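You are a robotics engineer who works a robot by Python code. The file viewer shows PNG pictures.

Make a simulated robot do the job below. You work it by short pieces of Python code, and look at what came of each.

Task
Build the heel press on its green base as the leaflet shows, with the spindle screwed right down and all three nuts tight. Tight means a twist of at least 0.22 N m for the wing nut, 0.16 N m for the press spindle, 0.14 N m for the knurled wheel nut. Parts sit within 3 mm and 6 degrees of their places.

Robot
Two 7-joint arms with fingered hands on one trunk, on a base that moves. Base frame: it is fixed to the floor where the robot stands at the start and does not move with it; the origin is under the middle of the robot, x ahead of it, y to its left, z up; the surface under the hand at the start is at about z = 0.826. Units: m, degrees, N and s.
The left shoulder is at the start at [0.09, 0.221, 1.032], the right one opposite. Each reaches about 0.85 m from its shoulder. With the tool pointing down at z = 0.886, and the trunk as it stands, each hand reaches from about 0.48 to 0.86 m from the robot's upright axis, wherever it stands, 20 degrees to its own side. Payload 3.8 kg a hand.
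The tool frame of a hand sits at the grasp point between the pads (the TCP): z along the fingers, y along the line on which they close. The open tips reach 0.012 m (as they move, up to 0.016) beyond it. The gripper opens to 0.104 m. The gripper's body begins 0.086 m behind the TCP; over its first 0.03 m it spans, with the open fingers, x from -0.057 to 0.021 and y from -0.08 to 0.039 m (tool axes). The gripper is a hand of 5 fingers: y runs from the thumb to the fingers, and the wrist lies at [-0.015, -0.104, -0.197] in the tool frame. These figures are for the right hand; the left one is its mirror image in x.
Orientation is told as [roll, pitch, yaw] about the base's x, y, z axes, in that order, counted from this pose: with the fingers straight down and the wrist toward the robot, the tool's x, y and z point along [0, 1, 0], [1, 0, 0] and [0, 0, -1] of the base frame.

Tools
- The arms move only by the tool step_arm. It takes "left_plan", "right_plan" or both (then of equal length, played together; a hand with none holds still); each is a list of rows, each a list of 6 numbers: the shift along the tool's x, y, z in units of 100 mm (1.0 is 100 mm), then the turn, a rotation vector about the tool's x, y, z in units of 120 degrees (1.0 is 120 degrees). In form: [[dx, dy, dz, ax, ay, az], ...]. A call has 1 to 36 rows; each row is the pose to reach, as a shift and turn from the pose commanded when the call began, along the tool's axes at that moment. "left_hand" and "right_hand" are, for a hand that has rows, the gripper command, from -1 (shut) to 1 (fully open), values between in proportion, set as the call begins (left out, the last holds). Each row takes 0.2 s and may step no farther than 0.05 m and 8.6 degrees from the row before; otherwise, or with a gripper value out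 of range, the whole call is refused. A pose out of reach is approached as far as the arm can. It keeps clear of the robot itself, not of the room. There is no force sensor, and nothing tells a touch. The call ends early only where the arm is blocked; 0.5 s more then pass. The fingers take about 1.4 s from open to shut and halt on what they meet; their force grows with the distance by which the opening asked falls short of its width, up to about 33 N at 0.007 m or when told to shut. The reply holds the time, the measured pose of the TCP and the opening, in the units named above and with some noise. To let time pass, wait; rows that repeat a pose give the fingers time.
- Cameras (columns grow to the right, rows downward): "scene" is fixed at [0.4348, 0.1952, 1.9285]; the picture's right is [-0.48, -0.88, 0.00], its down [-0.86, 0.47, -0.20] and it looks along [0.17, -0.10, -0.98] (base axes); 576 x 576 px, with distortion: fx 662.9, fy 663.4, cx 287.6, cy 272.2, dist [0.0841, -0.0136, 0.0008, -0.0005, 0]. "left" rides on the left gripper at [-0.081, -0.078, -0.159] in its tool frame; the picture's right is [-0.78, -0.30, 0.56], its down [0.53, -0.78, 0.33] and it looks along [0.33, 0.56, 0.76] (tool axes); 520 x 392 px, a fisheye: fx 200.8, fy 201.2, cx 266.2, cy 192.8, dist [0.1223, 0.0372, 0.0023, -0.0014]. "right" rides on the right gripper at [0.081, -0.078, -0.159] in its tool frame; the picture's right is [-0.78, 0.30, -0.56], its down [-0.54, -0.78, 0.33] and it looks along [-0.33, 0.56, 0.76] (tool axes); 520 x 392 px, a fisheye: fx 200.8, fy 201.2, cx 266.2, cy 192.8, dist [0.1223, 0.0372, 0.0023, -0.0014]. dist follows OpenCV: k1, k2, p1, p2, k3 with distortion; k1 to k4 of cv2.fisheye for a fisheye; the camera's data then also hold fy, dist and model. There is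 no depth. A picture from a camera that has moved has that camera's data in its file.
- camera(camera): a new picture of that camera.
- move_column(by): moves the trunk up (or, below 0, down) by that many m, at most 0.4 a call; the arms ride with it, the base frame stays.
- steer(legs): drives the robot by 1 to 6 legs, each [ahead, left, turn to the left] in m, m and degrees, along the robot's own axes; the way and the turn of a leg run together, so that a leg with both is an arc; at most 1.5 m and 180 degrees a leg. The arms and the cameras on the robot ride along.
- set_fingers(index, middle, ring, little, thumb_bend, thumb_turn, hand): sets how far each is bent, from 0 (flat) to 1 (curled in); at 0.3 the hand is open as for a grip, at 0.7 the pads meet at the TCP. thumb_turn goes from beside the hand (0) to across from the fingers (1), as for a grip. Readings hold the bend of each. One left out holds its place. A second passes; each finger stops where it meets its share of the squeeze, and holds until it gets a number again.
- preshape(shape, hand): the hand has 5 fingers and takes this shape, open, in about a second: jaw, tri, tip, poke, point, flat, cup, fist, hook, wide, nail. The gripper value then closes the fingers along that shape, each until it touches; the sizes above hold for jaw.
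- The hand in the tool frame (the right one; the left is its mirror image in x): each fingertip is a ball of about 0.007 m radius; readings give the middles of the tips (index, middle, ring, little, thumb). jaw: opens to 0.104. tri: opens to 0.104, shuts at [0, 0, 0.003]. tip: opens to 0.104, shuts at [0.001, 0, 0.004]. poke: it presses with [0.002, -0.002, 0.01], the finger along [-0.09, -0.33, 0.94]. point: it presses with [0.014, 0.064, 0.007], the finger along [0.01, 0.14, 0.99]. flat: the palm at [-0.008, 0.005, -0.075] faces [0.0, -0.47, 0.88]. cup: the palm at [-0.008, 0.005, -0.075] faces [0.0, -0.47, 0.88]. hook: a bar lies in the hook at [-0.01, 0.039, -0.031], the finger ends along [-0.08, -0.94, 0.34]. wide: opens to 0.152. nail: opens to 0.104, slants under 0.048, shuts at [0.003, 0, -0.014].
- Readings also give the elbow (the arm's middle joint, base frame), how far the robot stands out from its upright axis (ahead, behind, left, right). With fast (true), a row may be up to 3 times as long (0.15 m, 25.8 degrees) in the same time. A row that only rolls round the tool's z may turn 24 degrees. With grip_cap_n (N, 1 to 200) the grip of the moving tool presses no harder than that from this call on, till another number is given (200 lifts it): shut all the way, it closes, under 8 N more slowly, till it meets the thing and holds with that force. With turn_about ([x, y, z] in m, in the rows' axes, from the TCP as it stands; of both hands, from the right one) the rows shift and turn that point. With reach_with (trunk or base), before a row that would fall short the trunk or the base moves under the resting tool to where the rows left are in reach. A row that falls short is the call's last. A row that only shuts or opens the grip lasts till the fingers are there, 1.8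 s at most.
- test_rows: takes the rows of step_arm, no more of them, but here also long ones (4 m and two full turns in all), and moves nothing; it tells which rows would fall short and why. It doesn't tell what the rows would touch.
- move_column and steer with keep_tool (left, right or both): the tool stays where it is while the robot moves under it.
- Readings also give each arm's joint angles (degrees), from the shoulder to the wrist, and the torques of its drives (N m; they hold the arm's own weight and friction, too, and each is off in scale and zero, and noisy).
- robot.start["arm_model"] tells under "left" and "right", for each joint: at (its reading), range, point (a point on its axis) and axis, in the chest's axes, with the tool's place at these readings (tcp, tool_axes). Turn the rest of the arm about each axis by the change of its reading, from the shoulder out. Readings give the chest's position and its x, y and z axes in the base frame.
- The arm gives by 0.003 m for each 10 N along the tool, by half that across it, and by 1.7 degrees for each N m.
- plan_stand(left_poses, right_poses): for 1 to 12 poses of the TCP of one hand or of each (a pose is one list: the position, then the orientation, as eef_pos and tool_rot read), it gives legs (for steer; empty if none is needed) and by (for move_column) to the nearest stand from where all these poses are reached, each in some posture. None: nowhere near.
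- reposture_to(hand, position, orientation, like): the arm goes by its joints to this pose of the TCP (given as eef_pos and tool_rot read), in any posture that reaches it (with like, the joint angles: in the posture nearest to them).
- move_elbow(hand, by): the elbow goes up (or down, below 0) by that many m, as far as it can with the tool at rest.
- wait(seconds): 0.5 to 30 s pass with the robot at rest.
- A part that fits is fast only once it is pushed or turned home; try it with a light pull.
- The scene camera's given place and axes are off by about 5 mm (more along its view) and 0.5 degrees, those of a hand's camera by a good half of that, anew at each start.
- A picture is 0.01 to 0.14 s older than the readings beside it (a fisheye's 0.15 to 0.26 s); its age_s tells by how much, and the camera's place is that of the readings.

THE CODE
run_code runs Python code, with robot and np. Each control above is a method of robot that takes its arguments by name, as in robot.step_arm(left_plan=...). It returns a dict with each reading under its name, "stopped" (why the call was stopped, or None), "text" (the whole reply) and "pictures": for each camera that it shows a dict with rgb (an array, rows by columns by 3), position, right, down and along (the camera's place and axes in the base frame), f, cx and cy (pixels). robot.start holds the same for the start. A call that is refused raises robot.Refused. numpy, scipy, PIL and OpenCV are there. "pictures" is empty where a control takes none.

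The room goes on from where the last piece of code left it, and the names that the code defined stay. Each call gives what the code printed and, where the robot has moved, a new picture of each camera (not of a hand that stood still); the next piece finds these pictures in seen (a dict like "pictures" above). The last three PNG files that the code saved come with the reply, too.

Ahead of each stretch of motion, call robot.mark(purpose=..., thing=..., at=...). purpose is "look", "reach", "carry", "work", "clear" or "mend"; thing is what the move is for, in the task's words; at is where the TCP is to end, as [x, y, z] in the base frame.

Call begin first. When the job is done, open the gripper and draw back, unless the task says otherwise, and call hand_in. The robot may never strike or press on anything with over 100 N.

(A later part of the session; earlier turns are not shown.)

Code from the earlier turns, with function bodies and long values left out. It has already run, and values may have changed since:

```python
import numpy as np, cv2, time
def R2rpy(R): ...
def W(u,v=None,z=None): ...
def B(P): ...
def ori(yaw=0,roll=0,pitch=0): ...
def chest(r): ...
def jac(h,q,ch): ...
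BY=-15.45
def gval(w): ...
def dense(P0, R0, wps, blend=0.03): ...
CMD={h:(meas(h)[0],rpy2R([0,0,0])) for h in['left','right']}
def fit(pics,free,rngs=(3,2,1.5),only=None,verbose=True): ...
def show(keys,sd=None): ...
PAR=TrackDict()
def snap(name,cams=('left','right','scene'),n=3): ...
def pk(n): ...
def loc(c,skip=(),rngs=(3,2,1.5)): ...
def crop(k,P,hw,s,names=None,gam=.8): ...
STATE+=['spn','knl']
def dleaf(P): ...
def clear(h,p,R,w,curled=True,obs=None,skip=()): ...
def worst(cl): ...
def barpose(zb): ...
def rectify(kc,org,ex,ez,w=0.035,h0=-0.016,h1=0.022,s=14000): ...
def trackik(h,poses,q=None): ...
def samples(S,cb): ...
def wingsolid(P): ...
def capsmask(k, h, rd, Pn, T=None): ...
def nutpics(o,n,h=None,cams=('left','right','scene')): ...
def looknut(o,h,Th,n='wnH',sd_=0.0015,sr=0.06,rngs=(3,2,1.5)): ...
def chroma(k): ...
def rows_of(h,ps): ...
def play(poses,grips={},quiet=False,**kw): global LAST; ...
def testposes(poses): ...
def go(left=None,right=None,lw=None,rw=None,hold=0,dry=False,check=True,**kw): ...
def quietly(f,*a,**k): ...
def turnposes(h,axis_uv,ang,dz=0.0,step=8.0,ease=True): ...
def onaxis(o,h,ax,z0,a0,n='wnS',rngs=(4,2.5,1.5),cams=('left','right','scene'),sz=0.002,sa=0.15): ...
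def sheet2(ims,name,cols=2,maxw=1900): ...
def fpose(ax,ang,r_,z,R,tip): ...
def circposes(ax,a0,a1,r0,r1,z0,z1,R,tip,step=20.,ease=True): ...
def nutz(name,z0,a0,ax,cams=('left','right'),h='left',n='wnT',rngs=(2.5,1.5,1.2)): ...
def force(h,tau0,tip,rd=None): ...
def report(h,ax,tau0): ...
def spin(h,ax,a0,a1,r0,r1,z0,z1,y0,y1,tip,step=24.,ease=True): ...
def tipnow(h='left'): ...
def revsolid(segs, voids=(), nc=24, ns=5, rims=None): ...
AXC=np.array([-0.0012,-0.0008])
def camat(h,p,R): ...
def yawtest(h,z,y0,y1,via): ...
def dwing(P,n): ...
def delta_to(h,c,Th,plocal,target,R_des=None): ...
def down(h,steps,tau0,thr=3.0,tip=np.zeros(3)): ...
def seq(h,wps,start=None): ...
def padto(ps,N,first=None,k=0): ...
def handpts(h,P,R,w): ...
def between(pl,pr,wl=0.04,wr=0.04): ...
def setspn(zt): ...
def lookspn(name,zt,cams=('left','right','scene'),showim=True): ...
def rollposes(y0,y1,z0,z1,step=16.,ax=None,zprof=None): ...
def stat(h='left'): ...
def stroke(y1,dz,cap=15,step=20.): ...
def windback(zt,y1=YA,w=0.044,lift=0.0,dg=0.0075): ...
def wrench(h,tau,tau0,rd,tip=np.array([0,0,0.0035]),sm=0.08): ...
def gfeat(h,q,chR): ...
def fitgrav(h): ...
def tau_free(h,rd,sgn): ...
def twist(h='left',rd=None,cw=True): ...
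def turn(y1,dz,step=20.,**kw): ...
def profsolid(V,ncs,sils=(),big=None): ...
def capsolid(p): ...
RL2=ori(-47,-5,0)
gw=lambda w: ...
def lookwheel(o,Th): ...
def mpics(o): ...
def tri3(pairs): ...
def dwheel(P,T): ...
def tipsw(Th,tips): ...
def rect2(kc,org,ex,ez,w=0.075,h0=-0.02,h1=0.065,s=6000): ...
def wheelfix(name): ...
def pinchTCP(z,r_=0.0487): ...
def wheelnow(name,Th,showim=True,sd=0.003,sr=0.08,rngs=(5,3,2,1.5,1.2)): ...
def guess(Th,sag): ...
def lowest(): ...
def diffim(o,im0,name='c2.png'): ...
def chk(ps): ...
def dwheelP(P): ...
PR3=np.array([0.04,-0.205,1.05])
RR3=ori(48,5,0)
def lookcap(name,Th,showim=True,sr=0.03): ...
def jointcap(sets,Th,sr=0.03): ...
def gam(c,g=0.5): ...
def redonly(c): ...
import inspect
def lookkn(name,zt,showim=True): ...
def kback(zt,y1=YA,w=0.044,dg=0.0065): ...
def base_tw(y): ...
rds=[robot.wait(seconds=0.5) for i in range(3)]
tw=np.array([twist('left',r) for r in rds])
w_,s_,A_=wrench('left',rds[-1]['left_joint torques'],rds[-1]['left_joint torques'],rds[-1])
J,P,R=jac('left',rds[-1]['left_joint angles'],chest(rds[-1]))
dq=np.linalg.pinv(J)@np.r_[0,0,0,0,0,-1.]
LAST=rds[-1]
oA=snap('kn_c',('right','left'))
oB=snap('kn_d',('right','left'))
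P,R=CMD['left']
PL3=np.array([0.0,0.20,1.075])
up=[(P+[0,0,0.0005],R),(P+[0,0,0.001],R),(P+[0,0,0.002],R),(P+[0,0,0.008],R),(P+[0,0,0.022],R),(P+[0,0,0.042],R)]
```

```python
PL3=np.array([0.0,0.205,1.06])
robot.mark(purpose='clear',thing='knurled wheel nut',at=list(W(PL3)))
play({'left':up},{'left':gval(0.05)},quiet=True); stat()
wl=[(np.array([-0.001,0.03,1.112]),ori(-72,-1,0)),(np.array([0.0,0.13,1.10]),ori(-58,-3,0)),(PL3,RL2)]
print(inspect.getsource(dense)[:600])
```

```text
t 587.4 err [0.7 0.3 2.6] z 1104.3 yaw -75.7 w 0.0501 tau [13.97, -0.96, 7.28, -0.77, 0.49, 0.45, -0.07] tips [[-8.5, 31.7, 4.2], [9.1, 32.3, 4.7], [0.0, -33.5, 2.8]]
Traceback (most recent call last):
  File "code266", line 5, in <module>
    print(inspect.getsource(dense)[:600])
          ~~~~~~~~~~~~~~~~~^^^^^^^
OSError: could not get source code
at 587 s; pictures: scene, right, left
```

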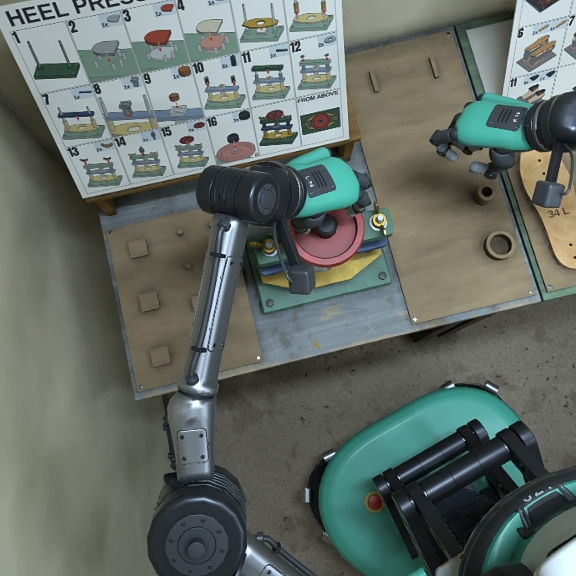

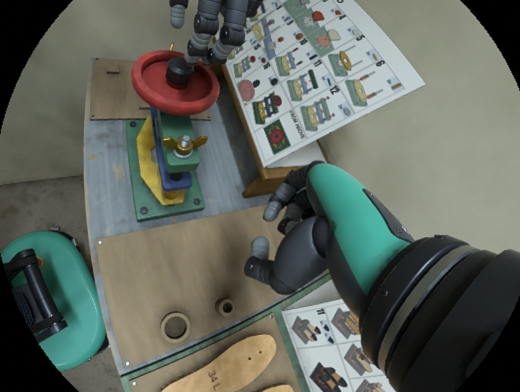

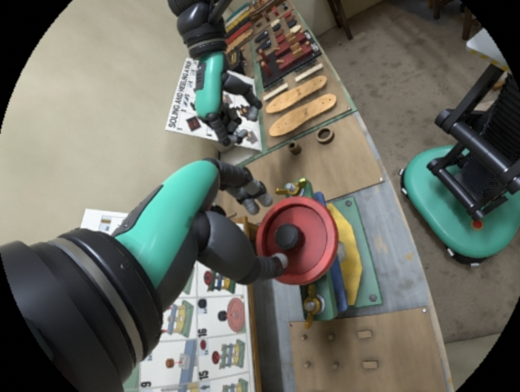

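```python
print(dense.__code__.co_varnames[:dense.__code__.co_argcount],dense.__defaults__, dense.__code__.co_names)
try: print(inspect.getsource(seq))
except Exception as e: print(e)
try:
    ps=go(left=wl,dry=True)
    for p,r_ in ps['left']: print(np.round(B(p),3),np.round(R2rpy(r_)-[0,0,BY],0),worst(clear('left',B(p),r_,0.104)))
except Exception as e: print('ERR',repr(e))
```

```text
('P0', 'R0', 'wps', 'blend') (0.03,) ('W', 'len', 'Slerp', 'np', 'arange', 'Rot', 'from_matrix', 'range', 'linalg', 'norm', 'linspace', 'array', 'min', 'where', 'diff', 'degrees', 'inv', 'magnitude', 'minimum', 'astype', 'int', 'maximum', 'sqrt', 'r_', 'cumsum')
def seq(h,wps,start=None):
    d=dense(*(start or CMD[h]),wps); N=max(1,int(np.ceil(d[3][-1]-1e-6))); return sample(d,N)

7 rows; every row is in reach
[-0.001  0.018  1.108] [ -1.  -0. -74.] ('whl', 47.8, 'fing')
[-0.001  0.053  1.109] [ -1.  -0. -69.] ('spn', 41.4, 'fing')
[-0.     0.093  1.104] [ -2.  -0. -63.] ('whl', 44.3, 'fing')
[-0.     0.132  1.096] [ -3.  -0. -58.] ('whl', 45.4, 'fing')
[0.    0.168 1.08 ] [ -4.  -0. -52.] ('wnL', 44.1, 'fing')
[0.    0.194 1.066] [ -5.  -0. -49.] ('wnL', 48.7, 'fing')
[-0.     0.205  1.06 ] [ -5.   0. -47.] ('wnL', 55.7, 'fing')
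at 587 s; pictures: scene
```

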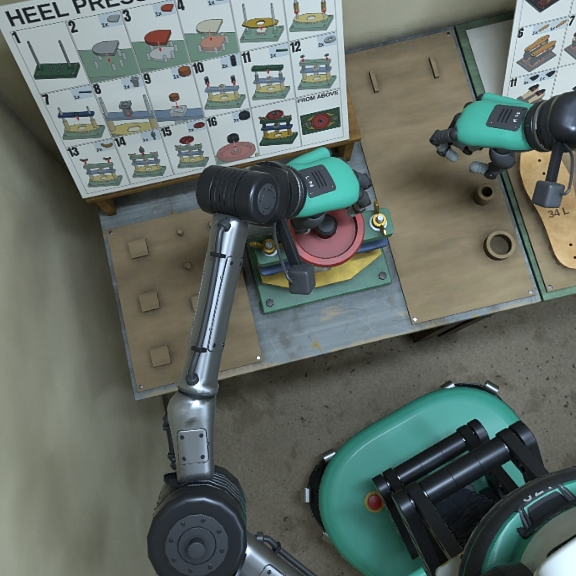

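```python
PL3=np.array([-0.005,0.205,1.105])
wl=[(np.array([-0.001,0.03,1.113]),ori(-72,-1,0)),(PL3,RL2)]
ps=go(left=wl,dry=True)['left']
print([worst(clear('left',B(p),r_,0.104)) for p,r_ in ps])
robot.mark(purpose='clear',thing='heel press',at=list(W(PL3)))
play({'left':ps+[ps[-1]],'right':[CMD['right']]*(len(ps)+1)},{'left':1.0,'right':1.0})
print(B(np.array(LAST['left_elbow'])) if 'left_elbow' in LAST else [k for k in LAST])
oF=snap('fin1')
```

```text
7 rows; every row is in reach
[('whl', 48.2, 'fing'), ('spn', 44.2, 'fing'), ('whl', 50.2, 'fing'), ('whl', 54.4, 'fing'), ('wnL', 68.1, 'fing'), ('wnL', 76.6, 'fing'), ('wnL', 82.7, 'fing')]
t 589.8 stopped None
left [-0.0057  0.2054  1.1068] [ -4.9   -0.2  -46.95] w 0.1033 q [115.  46. -91.  60. 124. -83. -44.] el [-0.37  0.27  1.21]
right [ 0.0413 -0.2038  1.0505] [ 4.8   0.   47.95] w 0.1037 q [ 116.   58.  -95.  105.  -84.   60. -163.] el [-0.18 -0.58  1.2 ]
  err mm [-0.7  0.4  1.8] deg [-0.08 -0.21  0.05]
  err mm [1.3 1.2 0.5] deg [-0.13 -0.15 -0.05]
[-0.3699  0.269   1.2101]
at 590 s; pictures: scene, right, left
```

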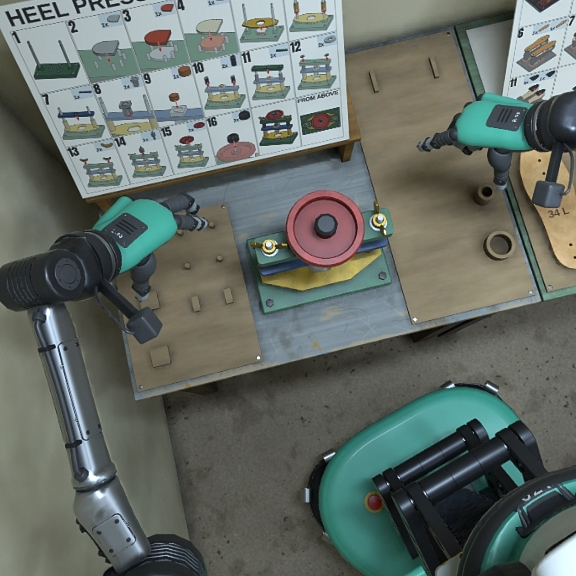

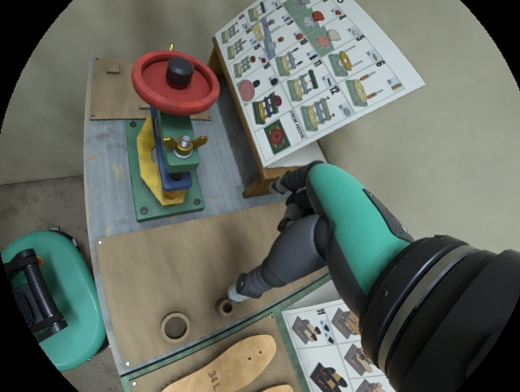

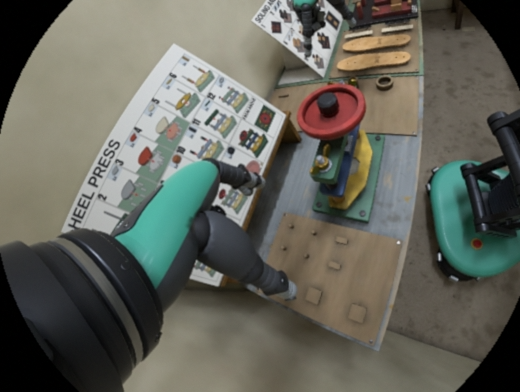

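```python
o,z_=lookkn('fin2',1.0666,showim=False)
print(list(STATE) if not isinstance(STATE,dict) else list(STATE.keys()))
names=[n for n in (STATE if not isinstance(STATE,dict) else STATE.keys())]+['knS']
c=np.r_[AXC,0.96]
sheet2([crop(o['right'],c,90,5,names=names),crop(o['left'],c,90,5,names=names),crop(o['right'],c,90,5,names=[]),crop(o['left'],c,90,5,names=[])],'c1.png')
from PIL import Image
im=Image.fromarray(np.clip(o['scene']['rgb'],0,255).astype(np.uint8))
a=im.crop((225,165,415,325)).resize((950,800),Image.BICUBIC); b=im.crop((165,85,355,175)).resize((950,450),Image.BICUBIC)
S=Image.new('RGB',(950,1250)); S.paste(a,(0,0)); S.paste(b,(0,800)); S.save('c2.png')
sheet2([crop(o['right'],np.r_[AXC,1.05],40,11,names=['knS','whP2']),crop(o['left'],np.r_[AXC,1.05],40,11,names=['knS','whP2']),crop(o['right'],np.r_[AXC,1.05],40,11,names=[]),crop(o['left'],np.r_[AXC,1.05],40,11,names=[])],'c3.png')
```

```text
knS_u -1.17±0.14; knS_v -1.44±0.19; knS_z 1067.70±0.16; knS_tx 0.08±0.50; knS_ty -0.07±0.51
fin2 left tool [  -6.7  206.1 1106.2] [ -4.9   -0.19 -46.84] | read [  -5.7  205.4 1106.8] | cmd [  -5.  205. 1105.] [ -5.   0. -47.]
['plate', 'bolt11', 'bolt1-1', 'bolt-11', 'bolt-1-1', 'colL', 'postL', 'thrL', 'colR', 'postR', 'thrR', 'n11', 'n1-1', 'n31', 'n3-1', 'n41', 'n4-1', 'whP', 'yelP', 'b2P', 'b1P', 'bluP', 'ramP', 'orgP', 'bkLP', 'bkRP', 'grnP', 'waRP', 'waLP', 'wnLP', 'wnRP', 'spP', 'whP2']
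at 590 s; pictures: c1.png, c2.png, c3.png
```

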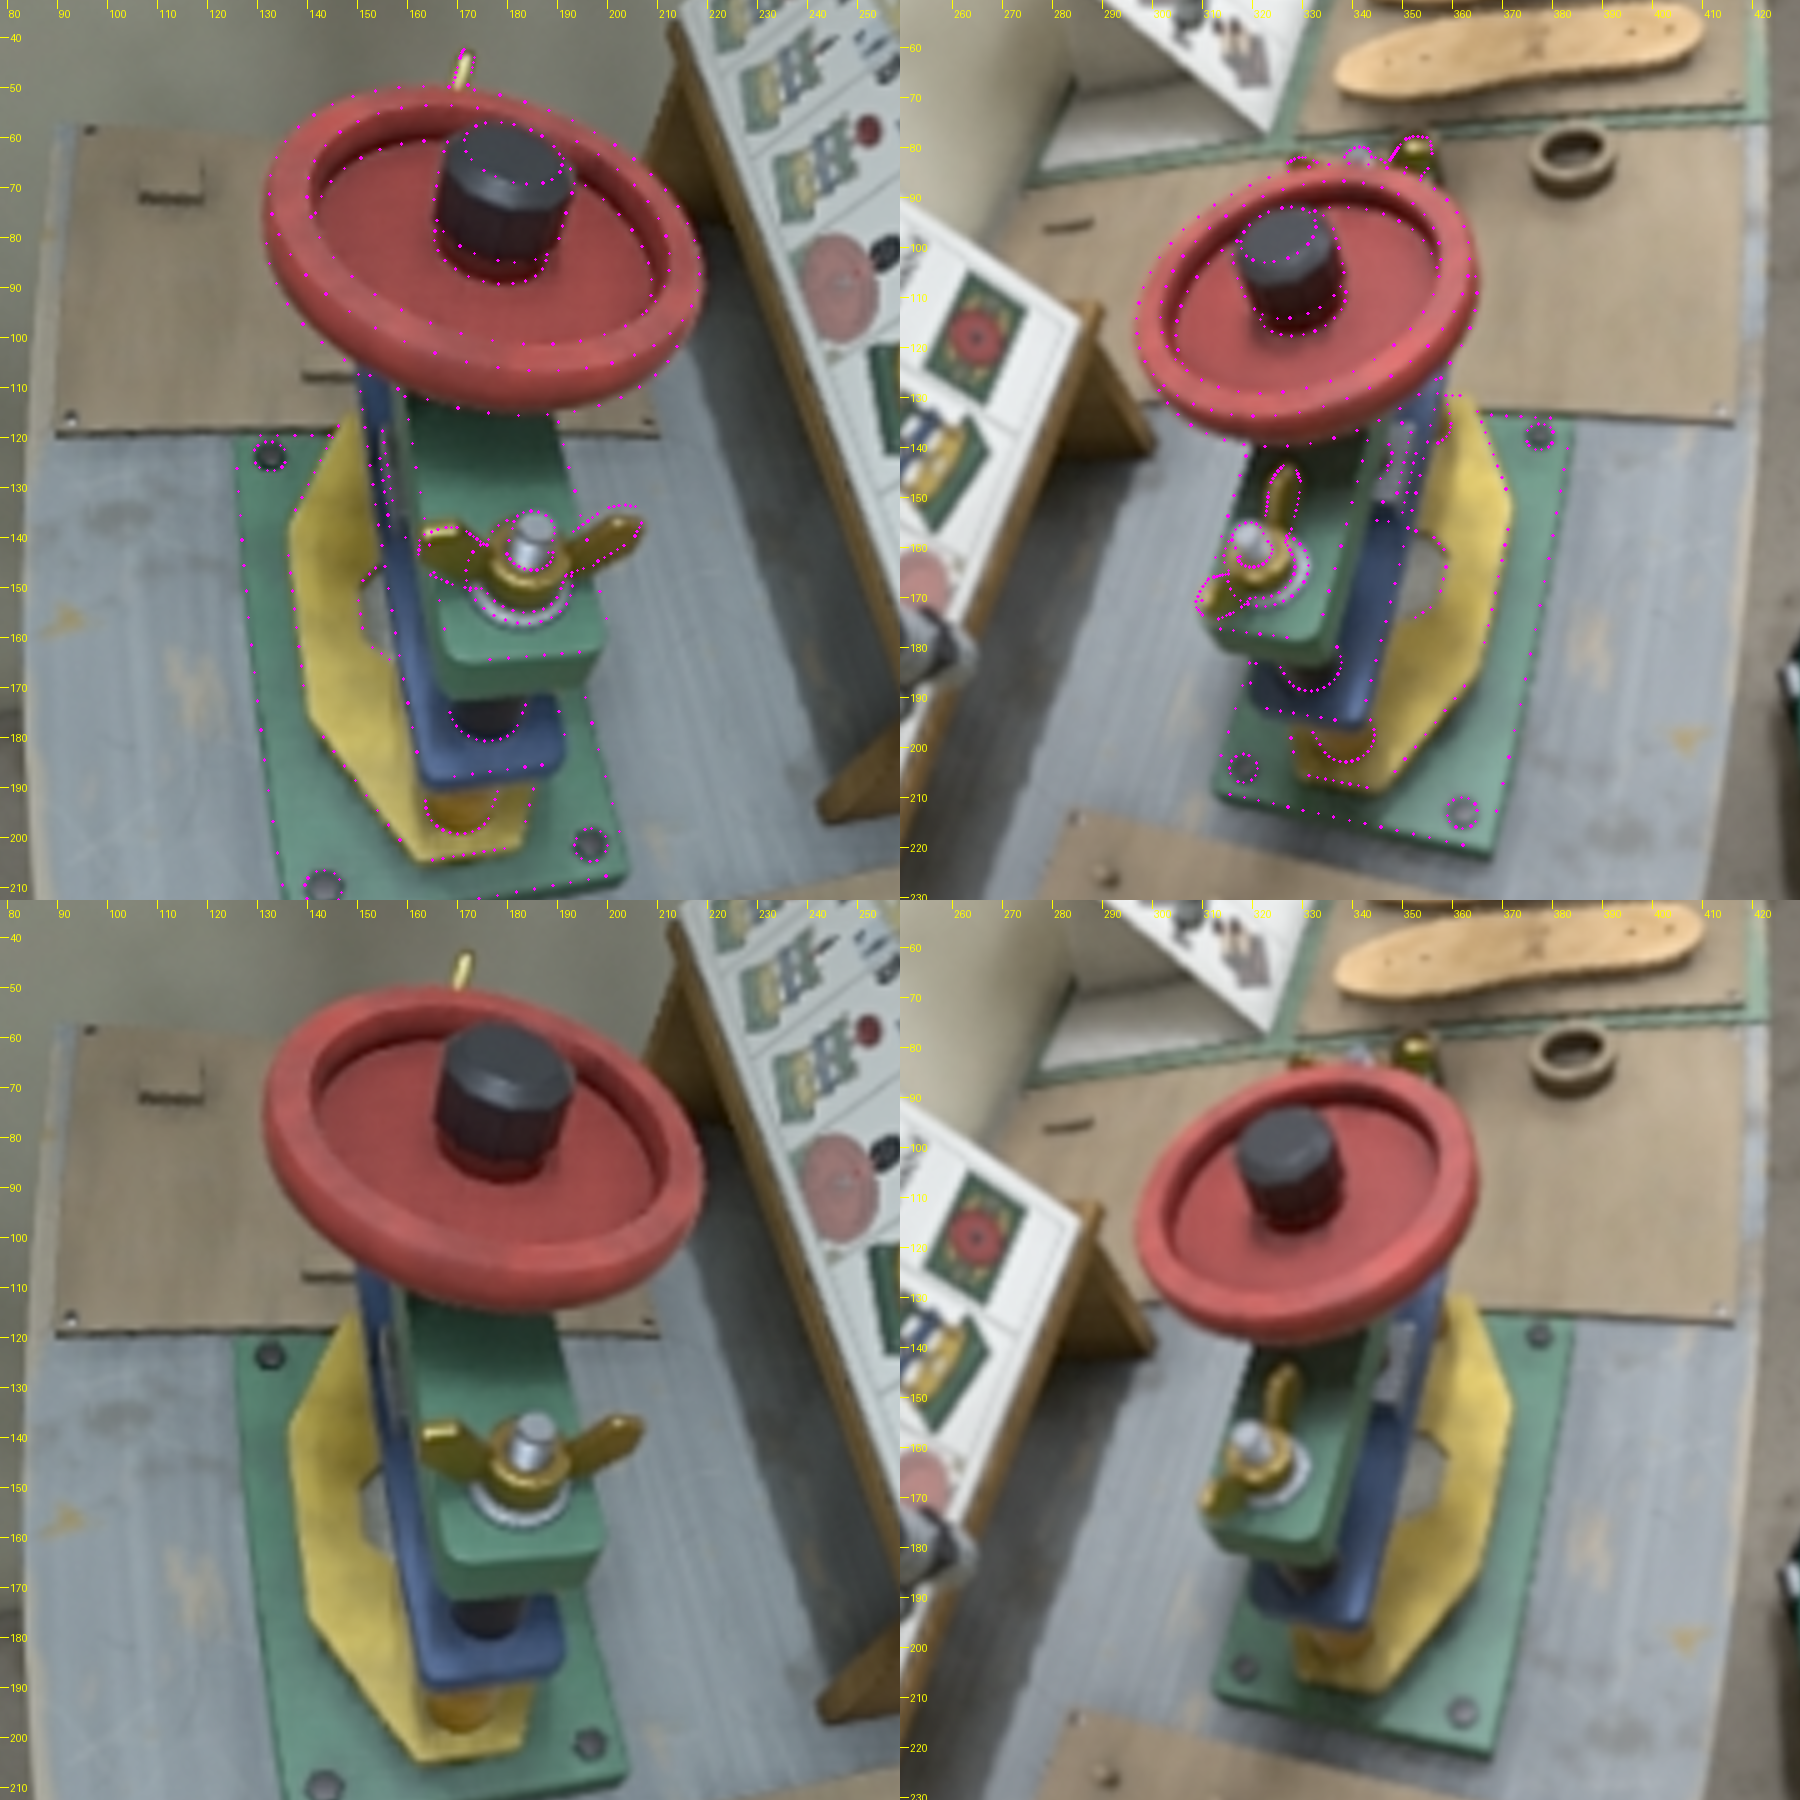

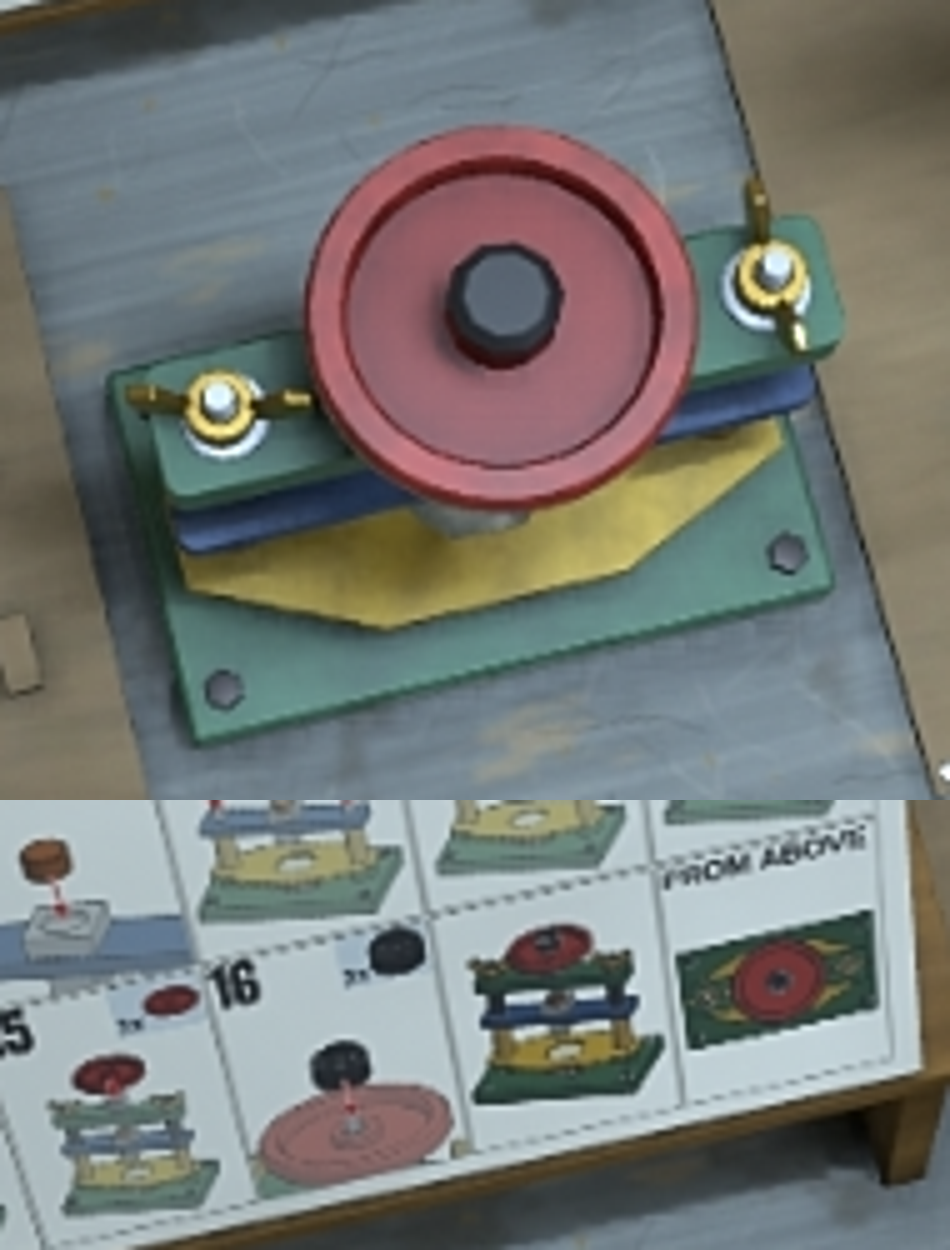

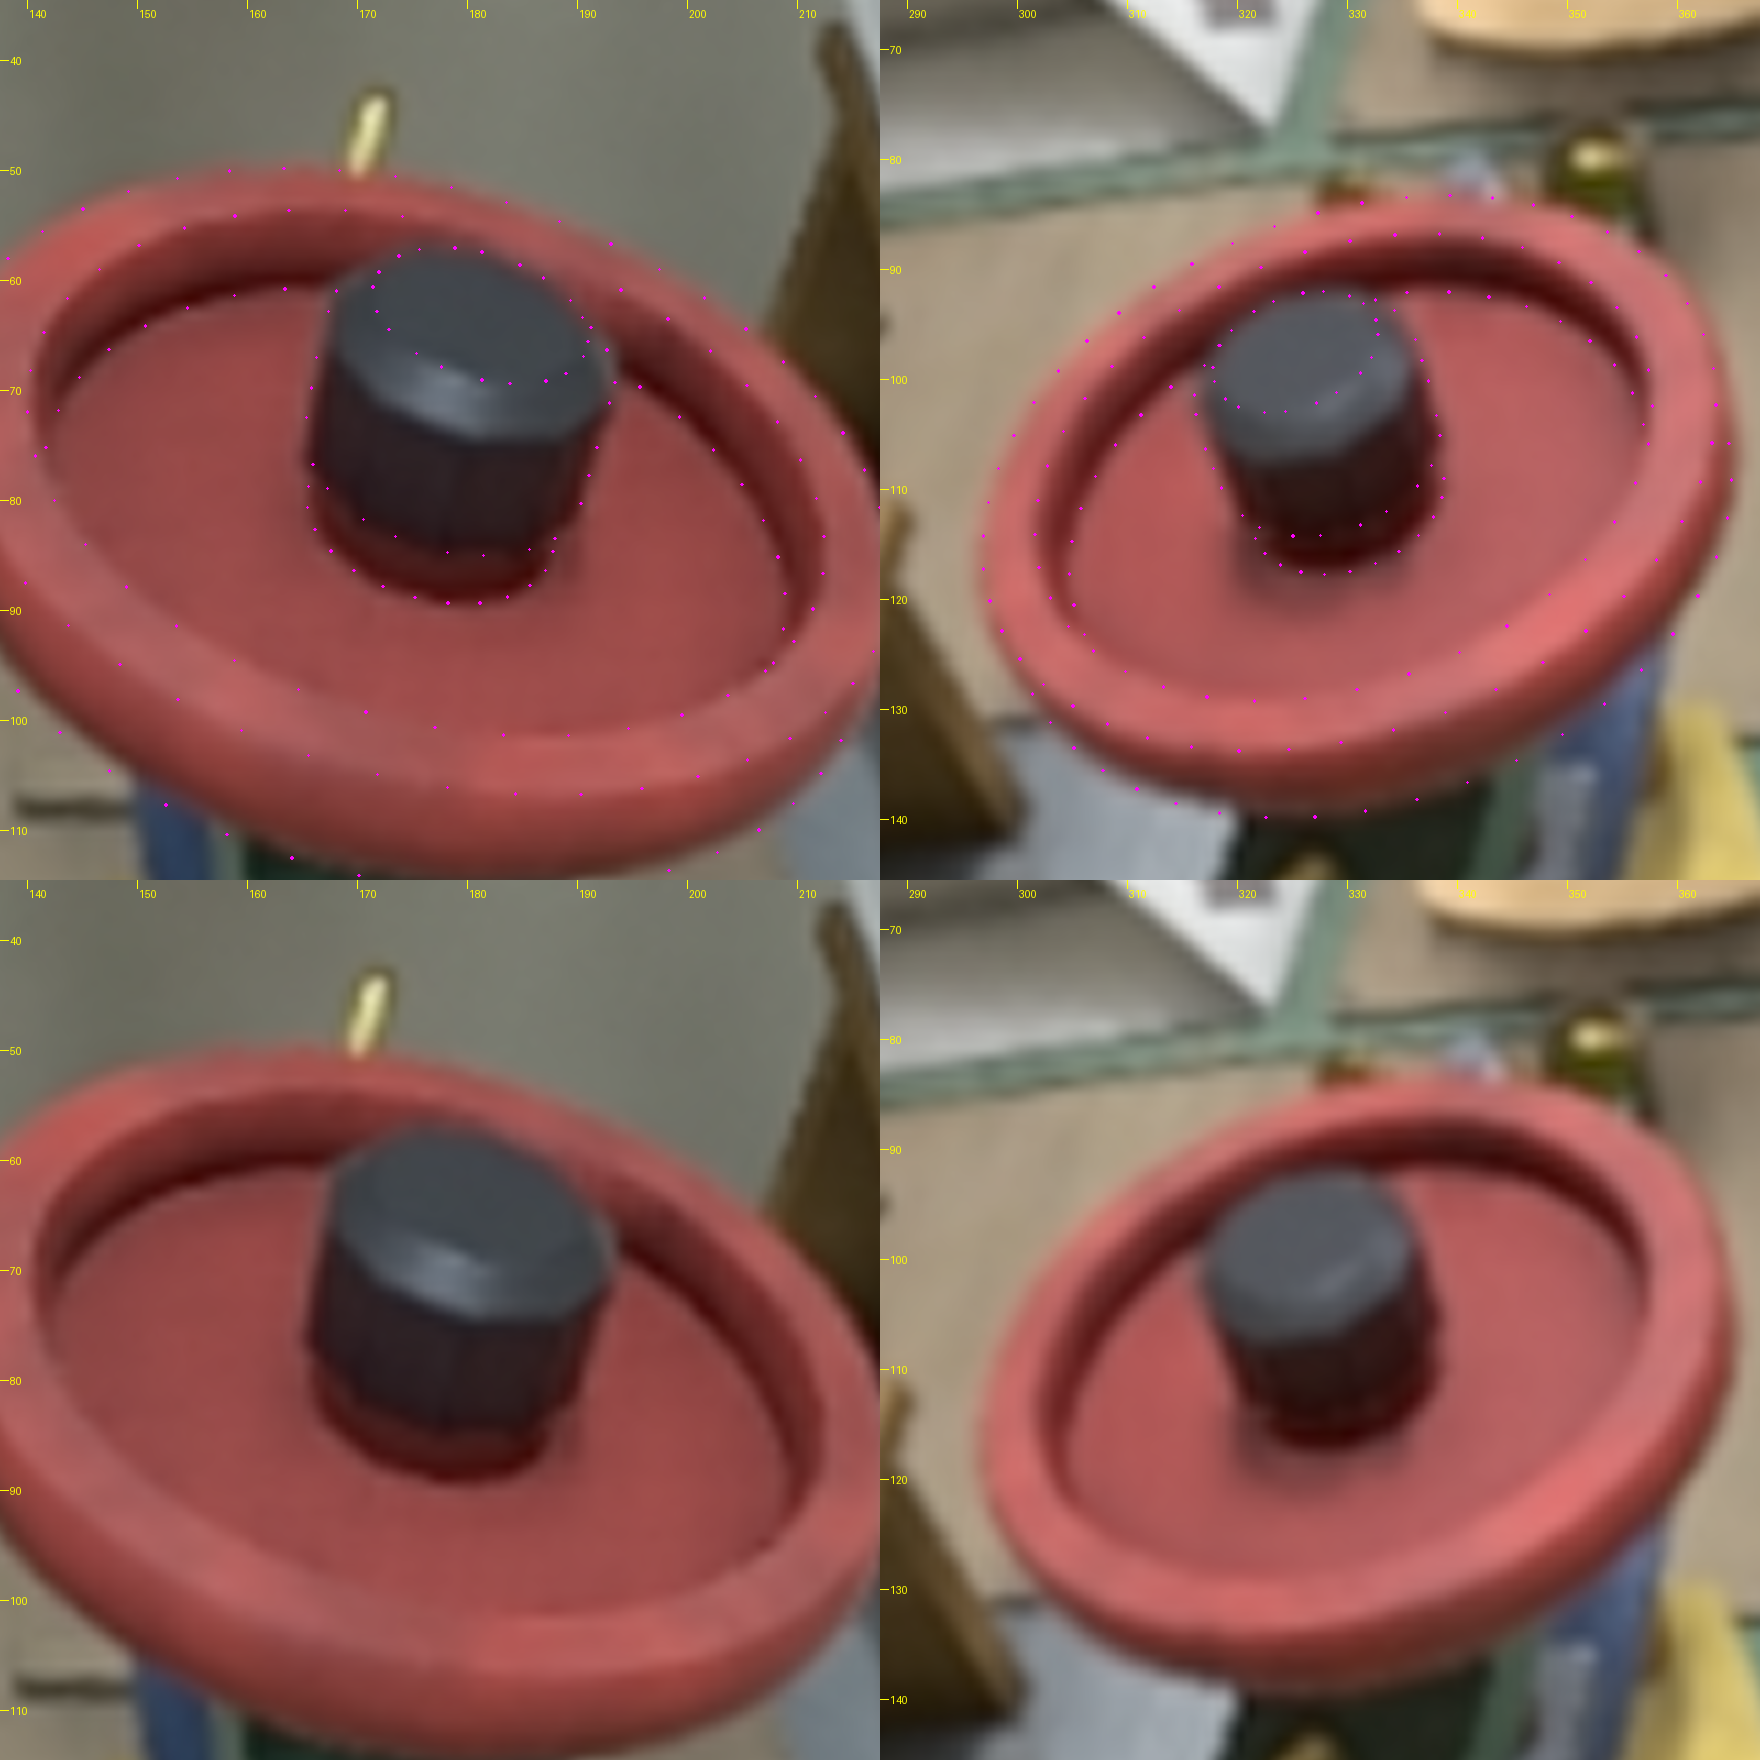

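```python
s0=np.asarray(robot.start['pictures']['scene']['rgb']).astype(np.uint8); s1=np.clip(o['scene']['rgb'],0,255).astype(np.uint8)
S=Image.new('RGB',(1728,864)); S.paste(Image.fromarray(s0).resize((864,864),Image.BICUBIC),(0,0)); S.paste(Image.fromarray(s1).resize((864,864),Image.BICUBIC),(864,0)); S.save('c1.png')
try:
    pics=[o['left'],o['right']]
    for c_ in pics: c_.pop('sm',None)
    for n in ('whP2',):
        keep={k:PAR[k] for k in pk(n)}
        print('before',{k:round(v*1000,1) for k,v in keep.items()})
        sd,M=quietly(fit,pics,pk(n),(2,1.5,1.2),only=[n]); show(pk(n),sd)
except Exception as e: print('ERR',repr(e))
```

```text
before {'whP2_u': np.float64(-1.3), 'whP2_v': np.float64(-0.8), 'whP2_z': np.float64(1049.0), 'whP2_tx': np.float64(0.1), 'whP2_ty': np.float64(-5.1)}
whP2_u -1.23±0.06; whP2_v -0.80±0.07; whP2_z 1049.08±0.06; whP2_tx -0.05±0.09; whP2_ty -0.10±0.10
at 590 s; pictures: c1.png
```

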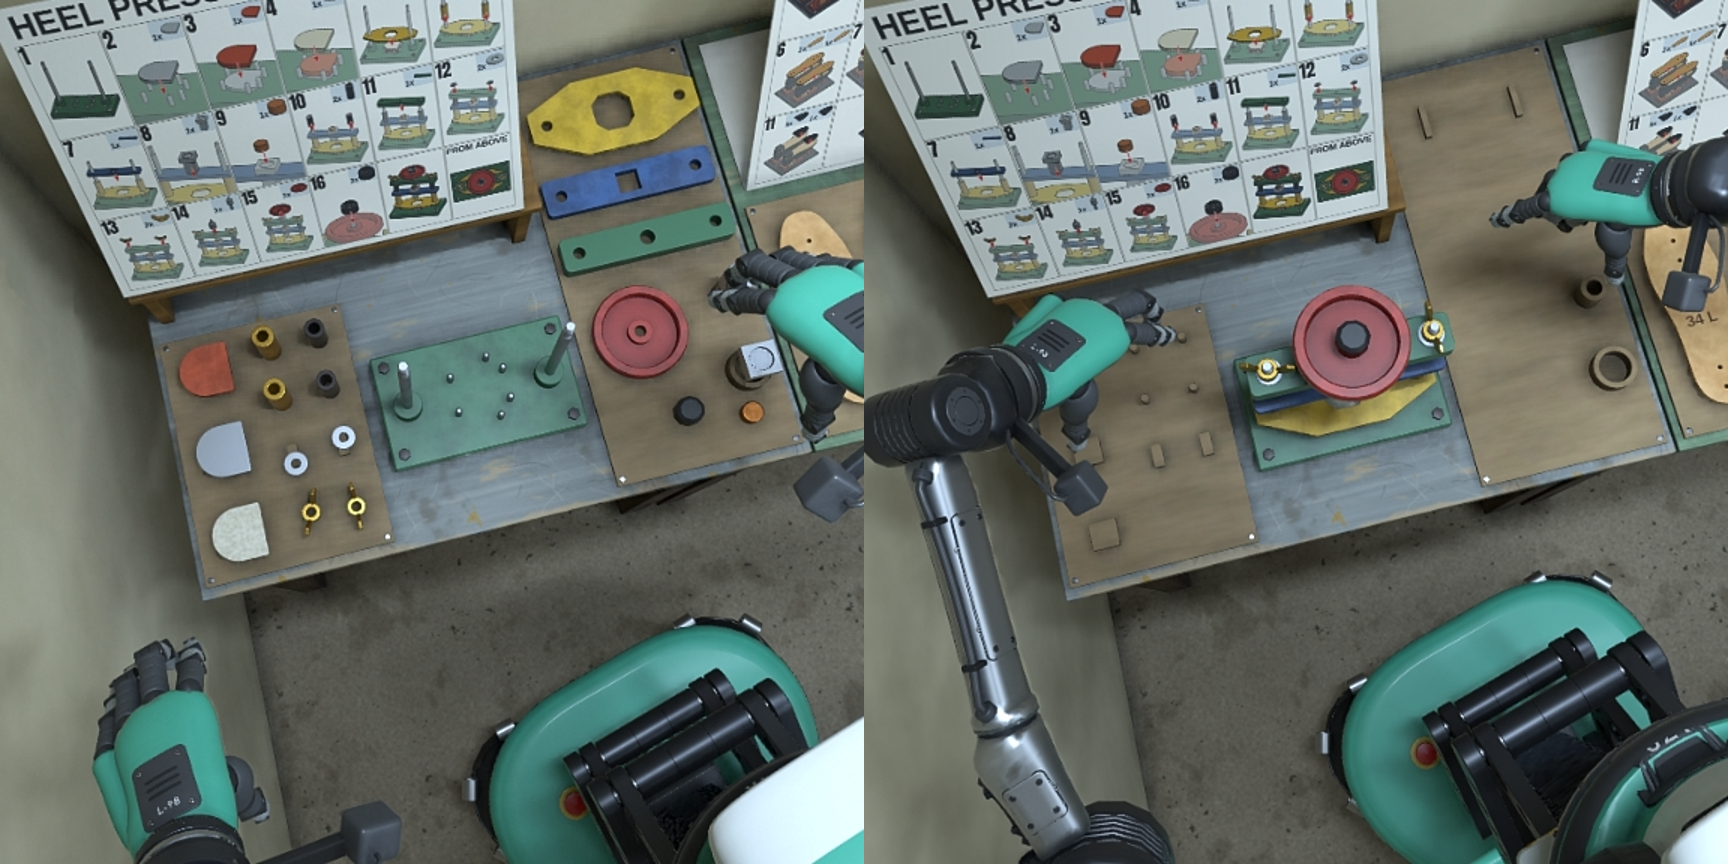

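Request:
hand_in()

```text
Handed in.
```

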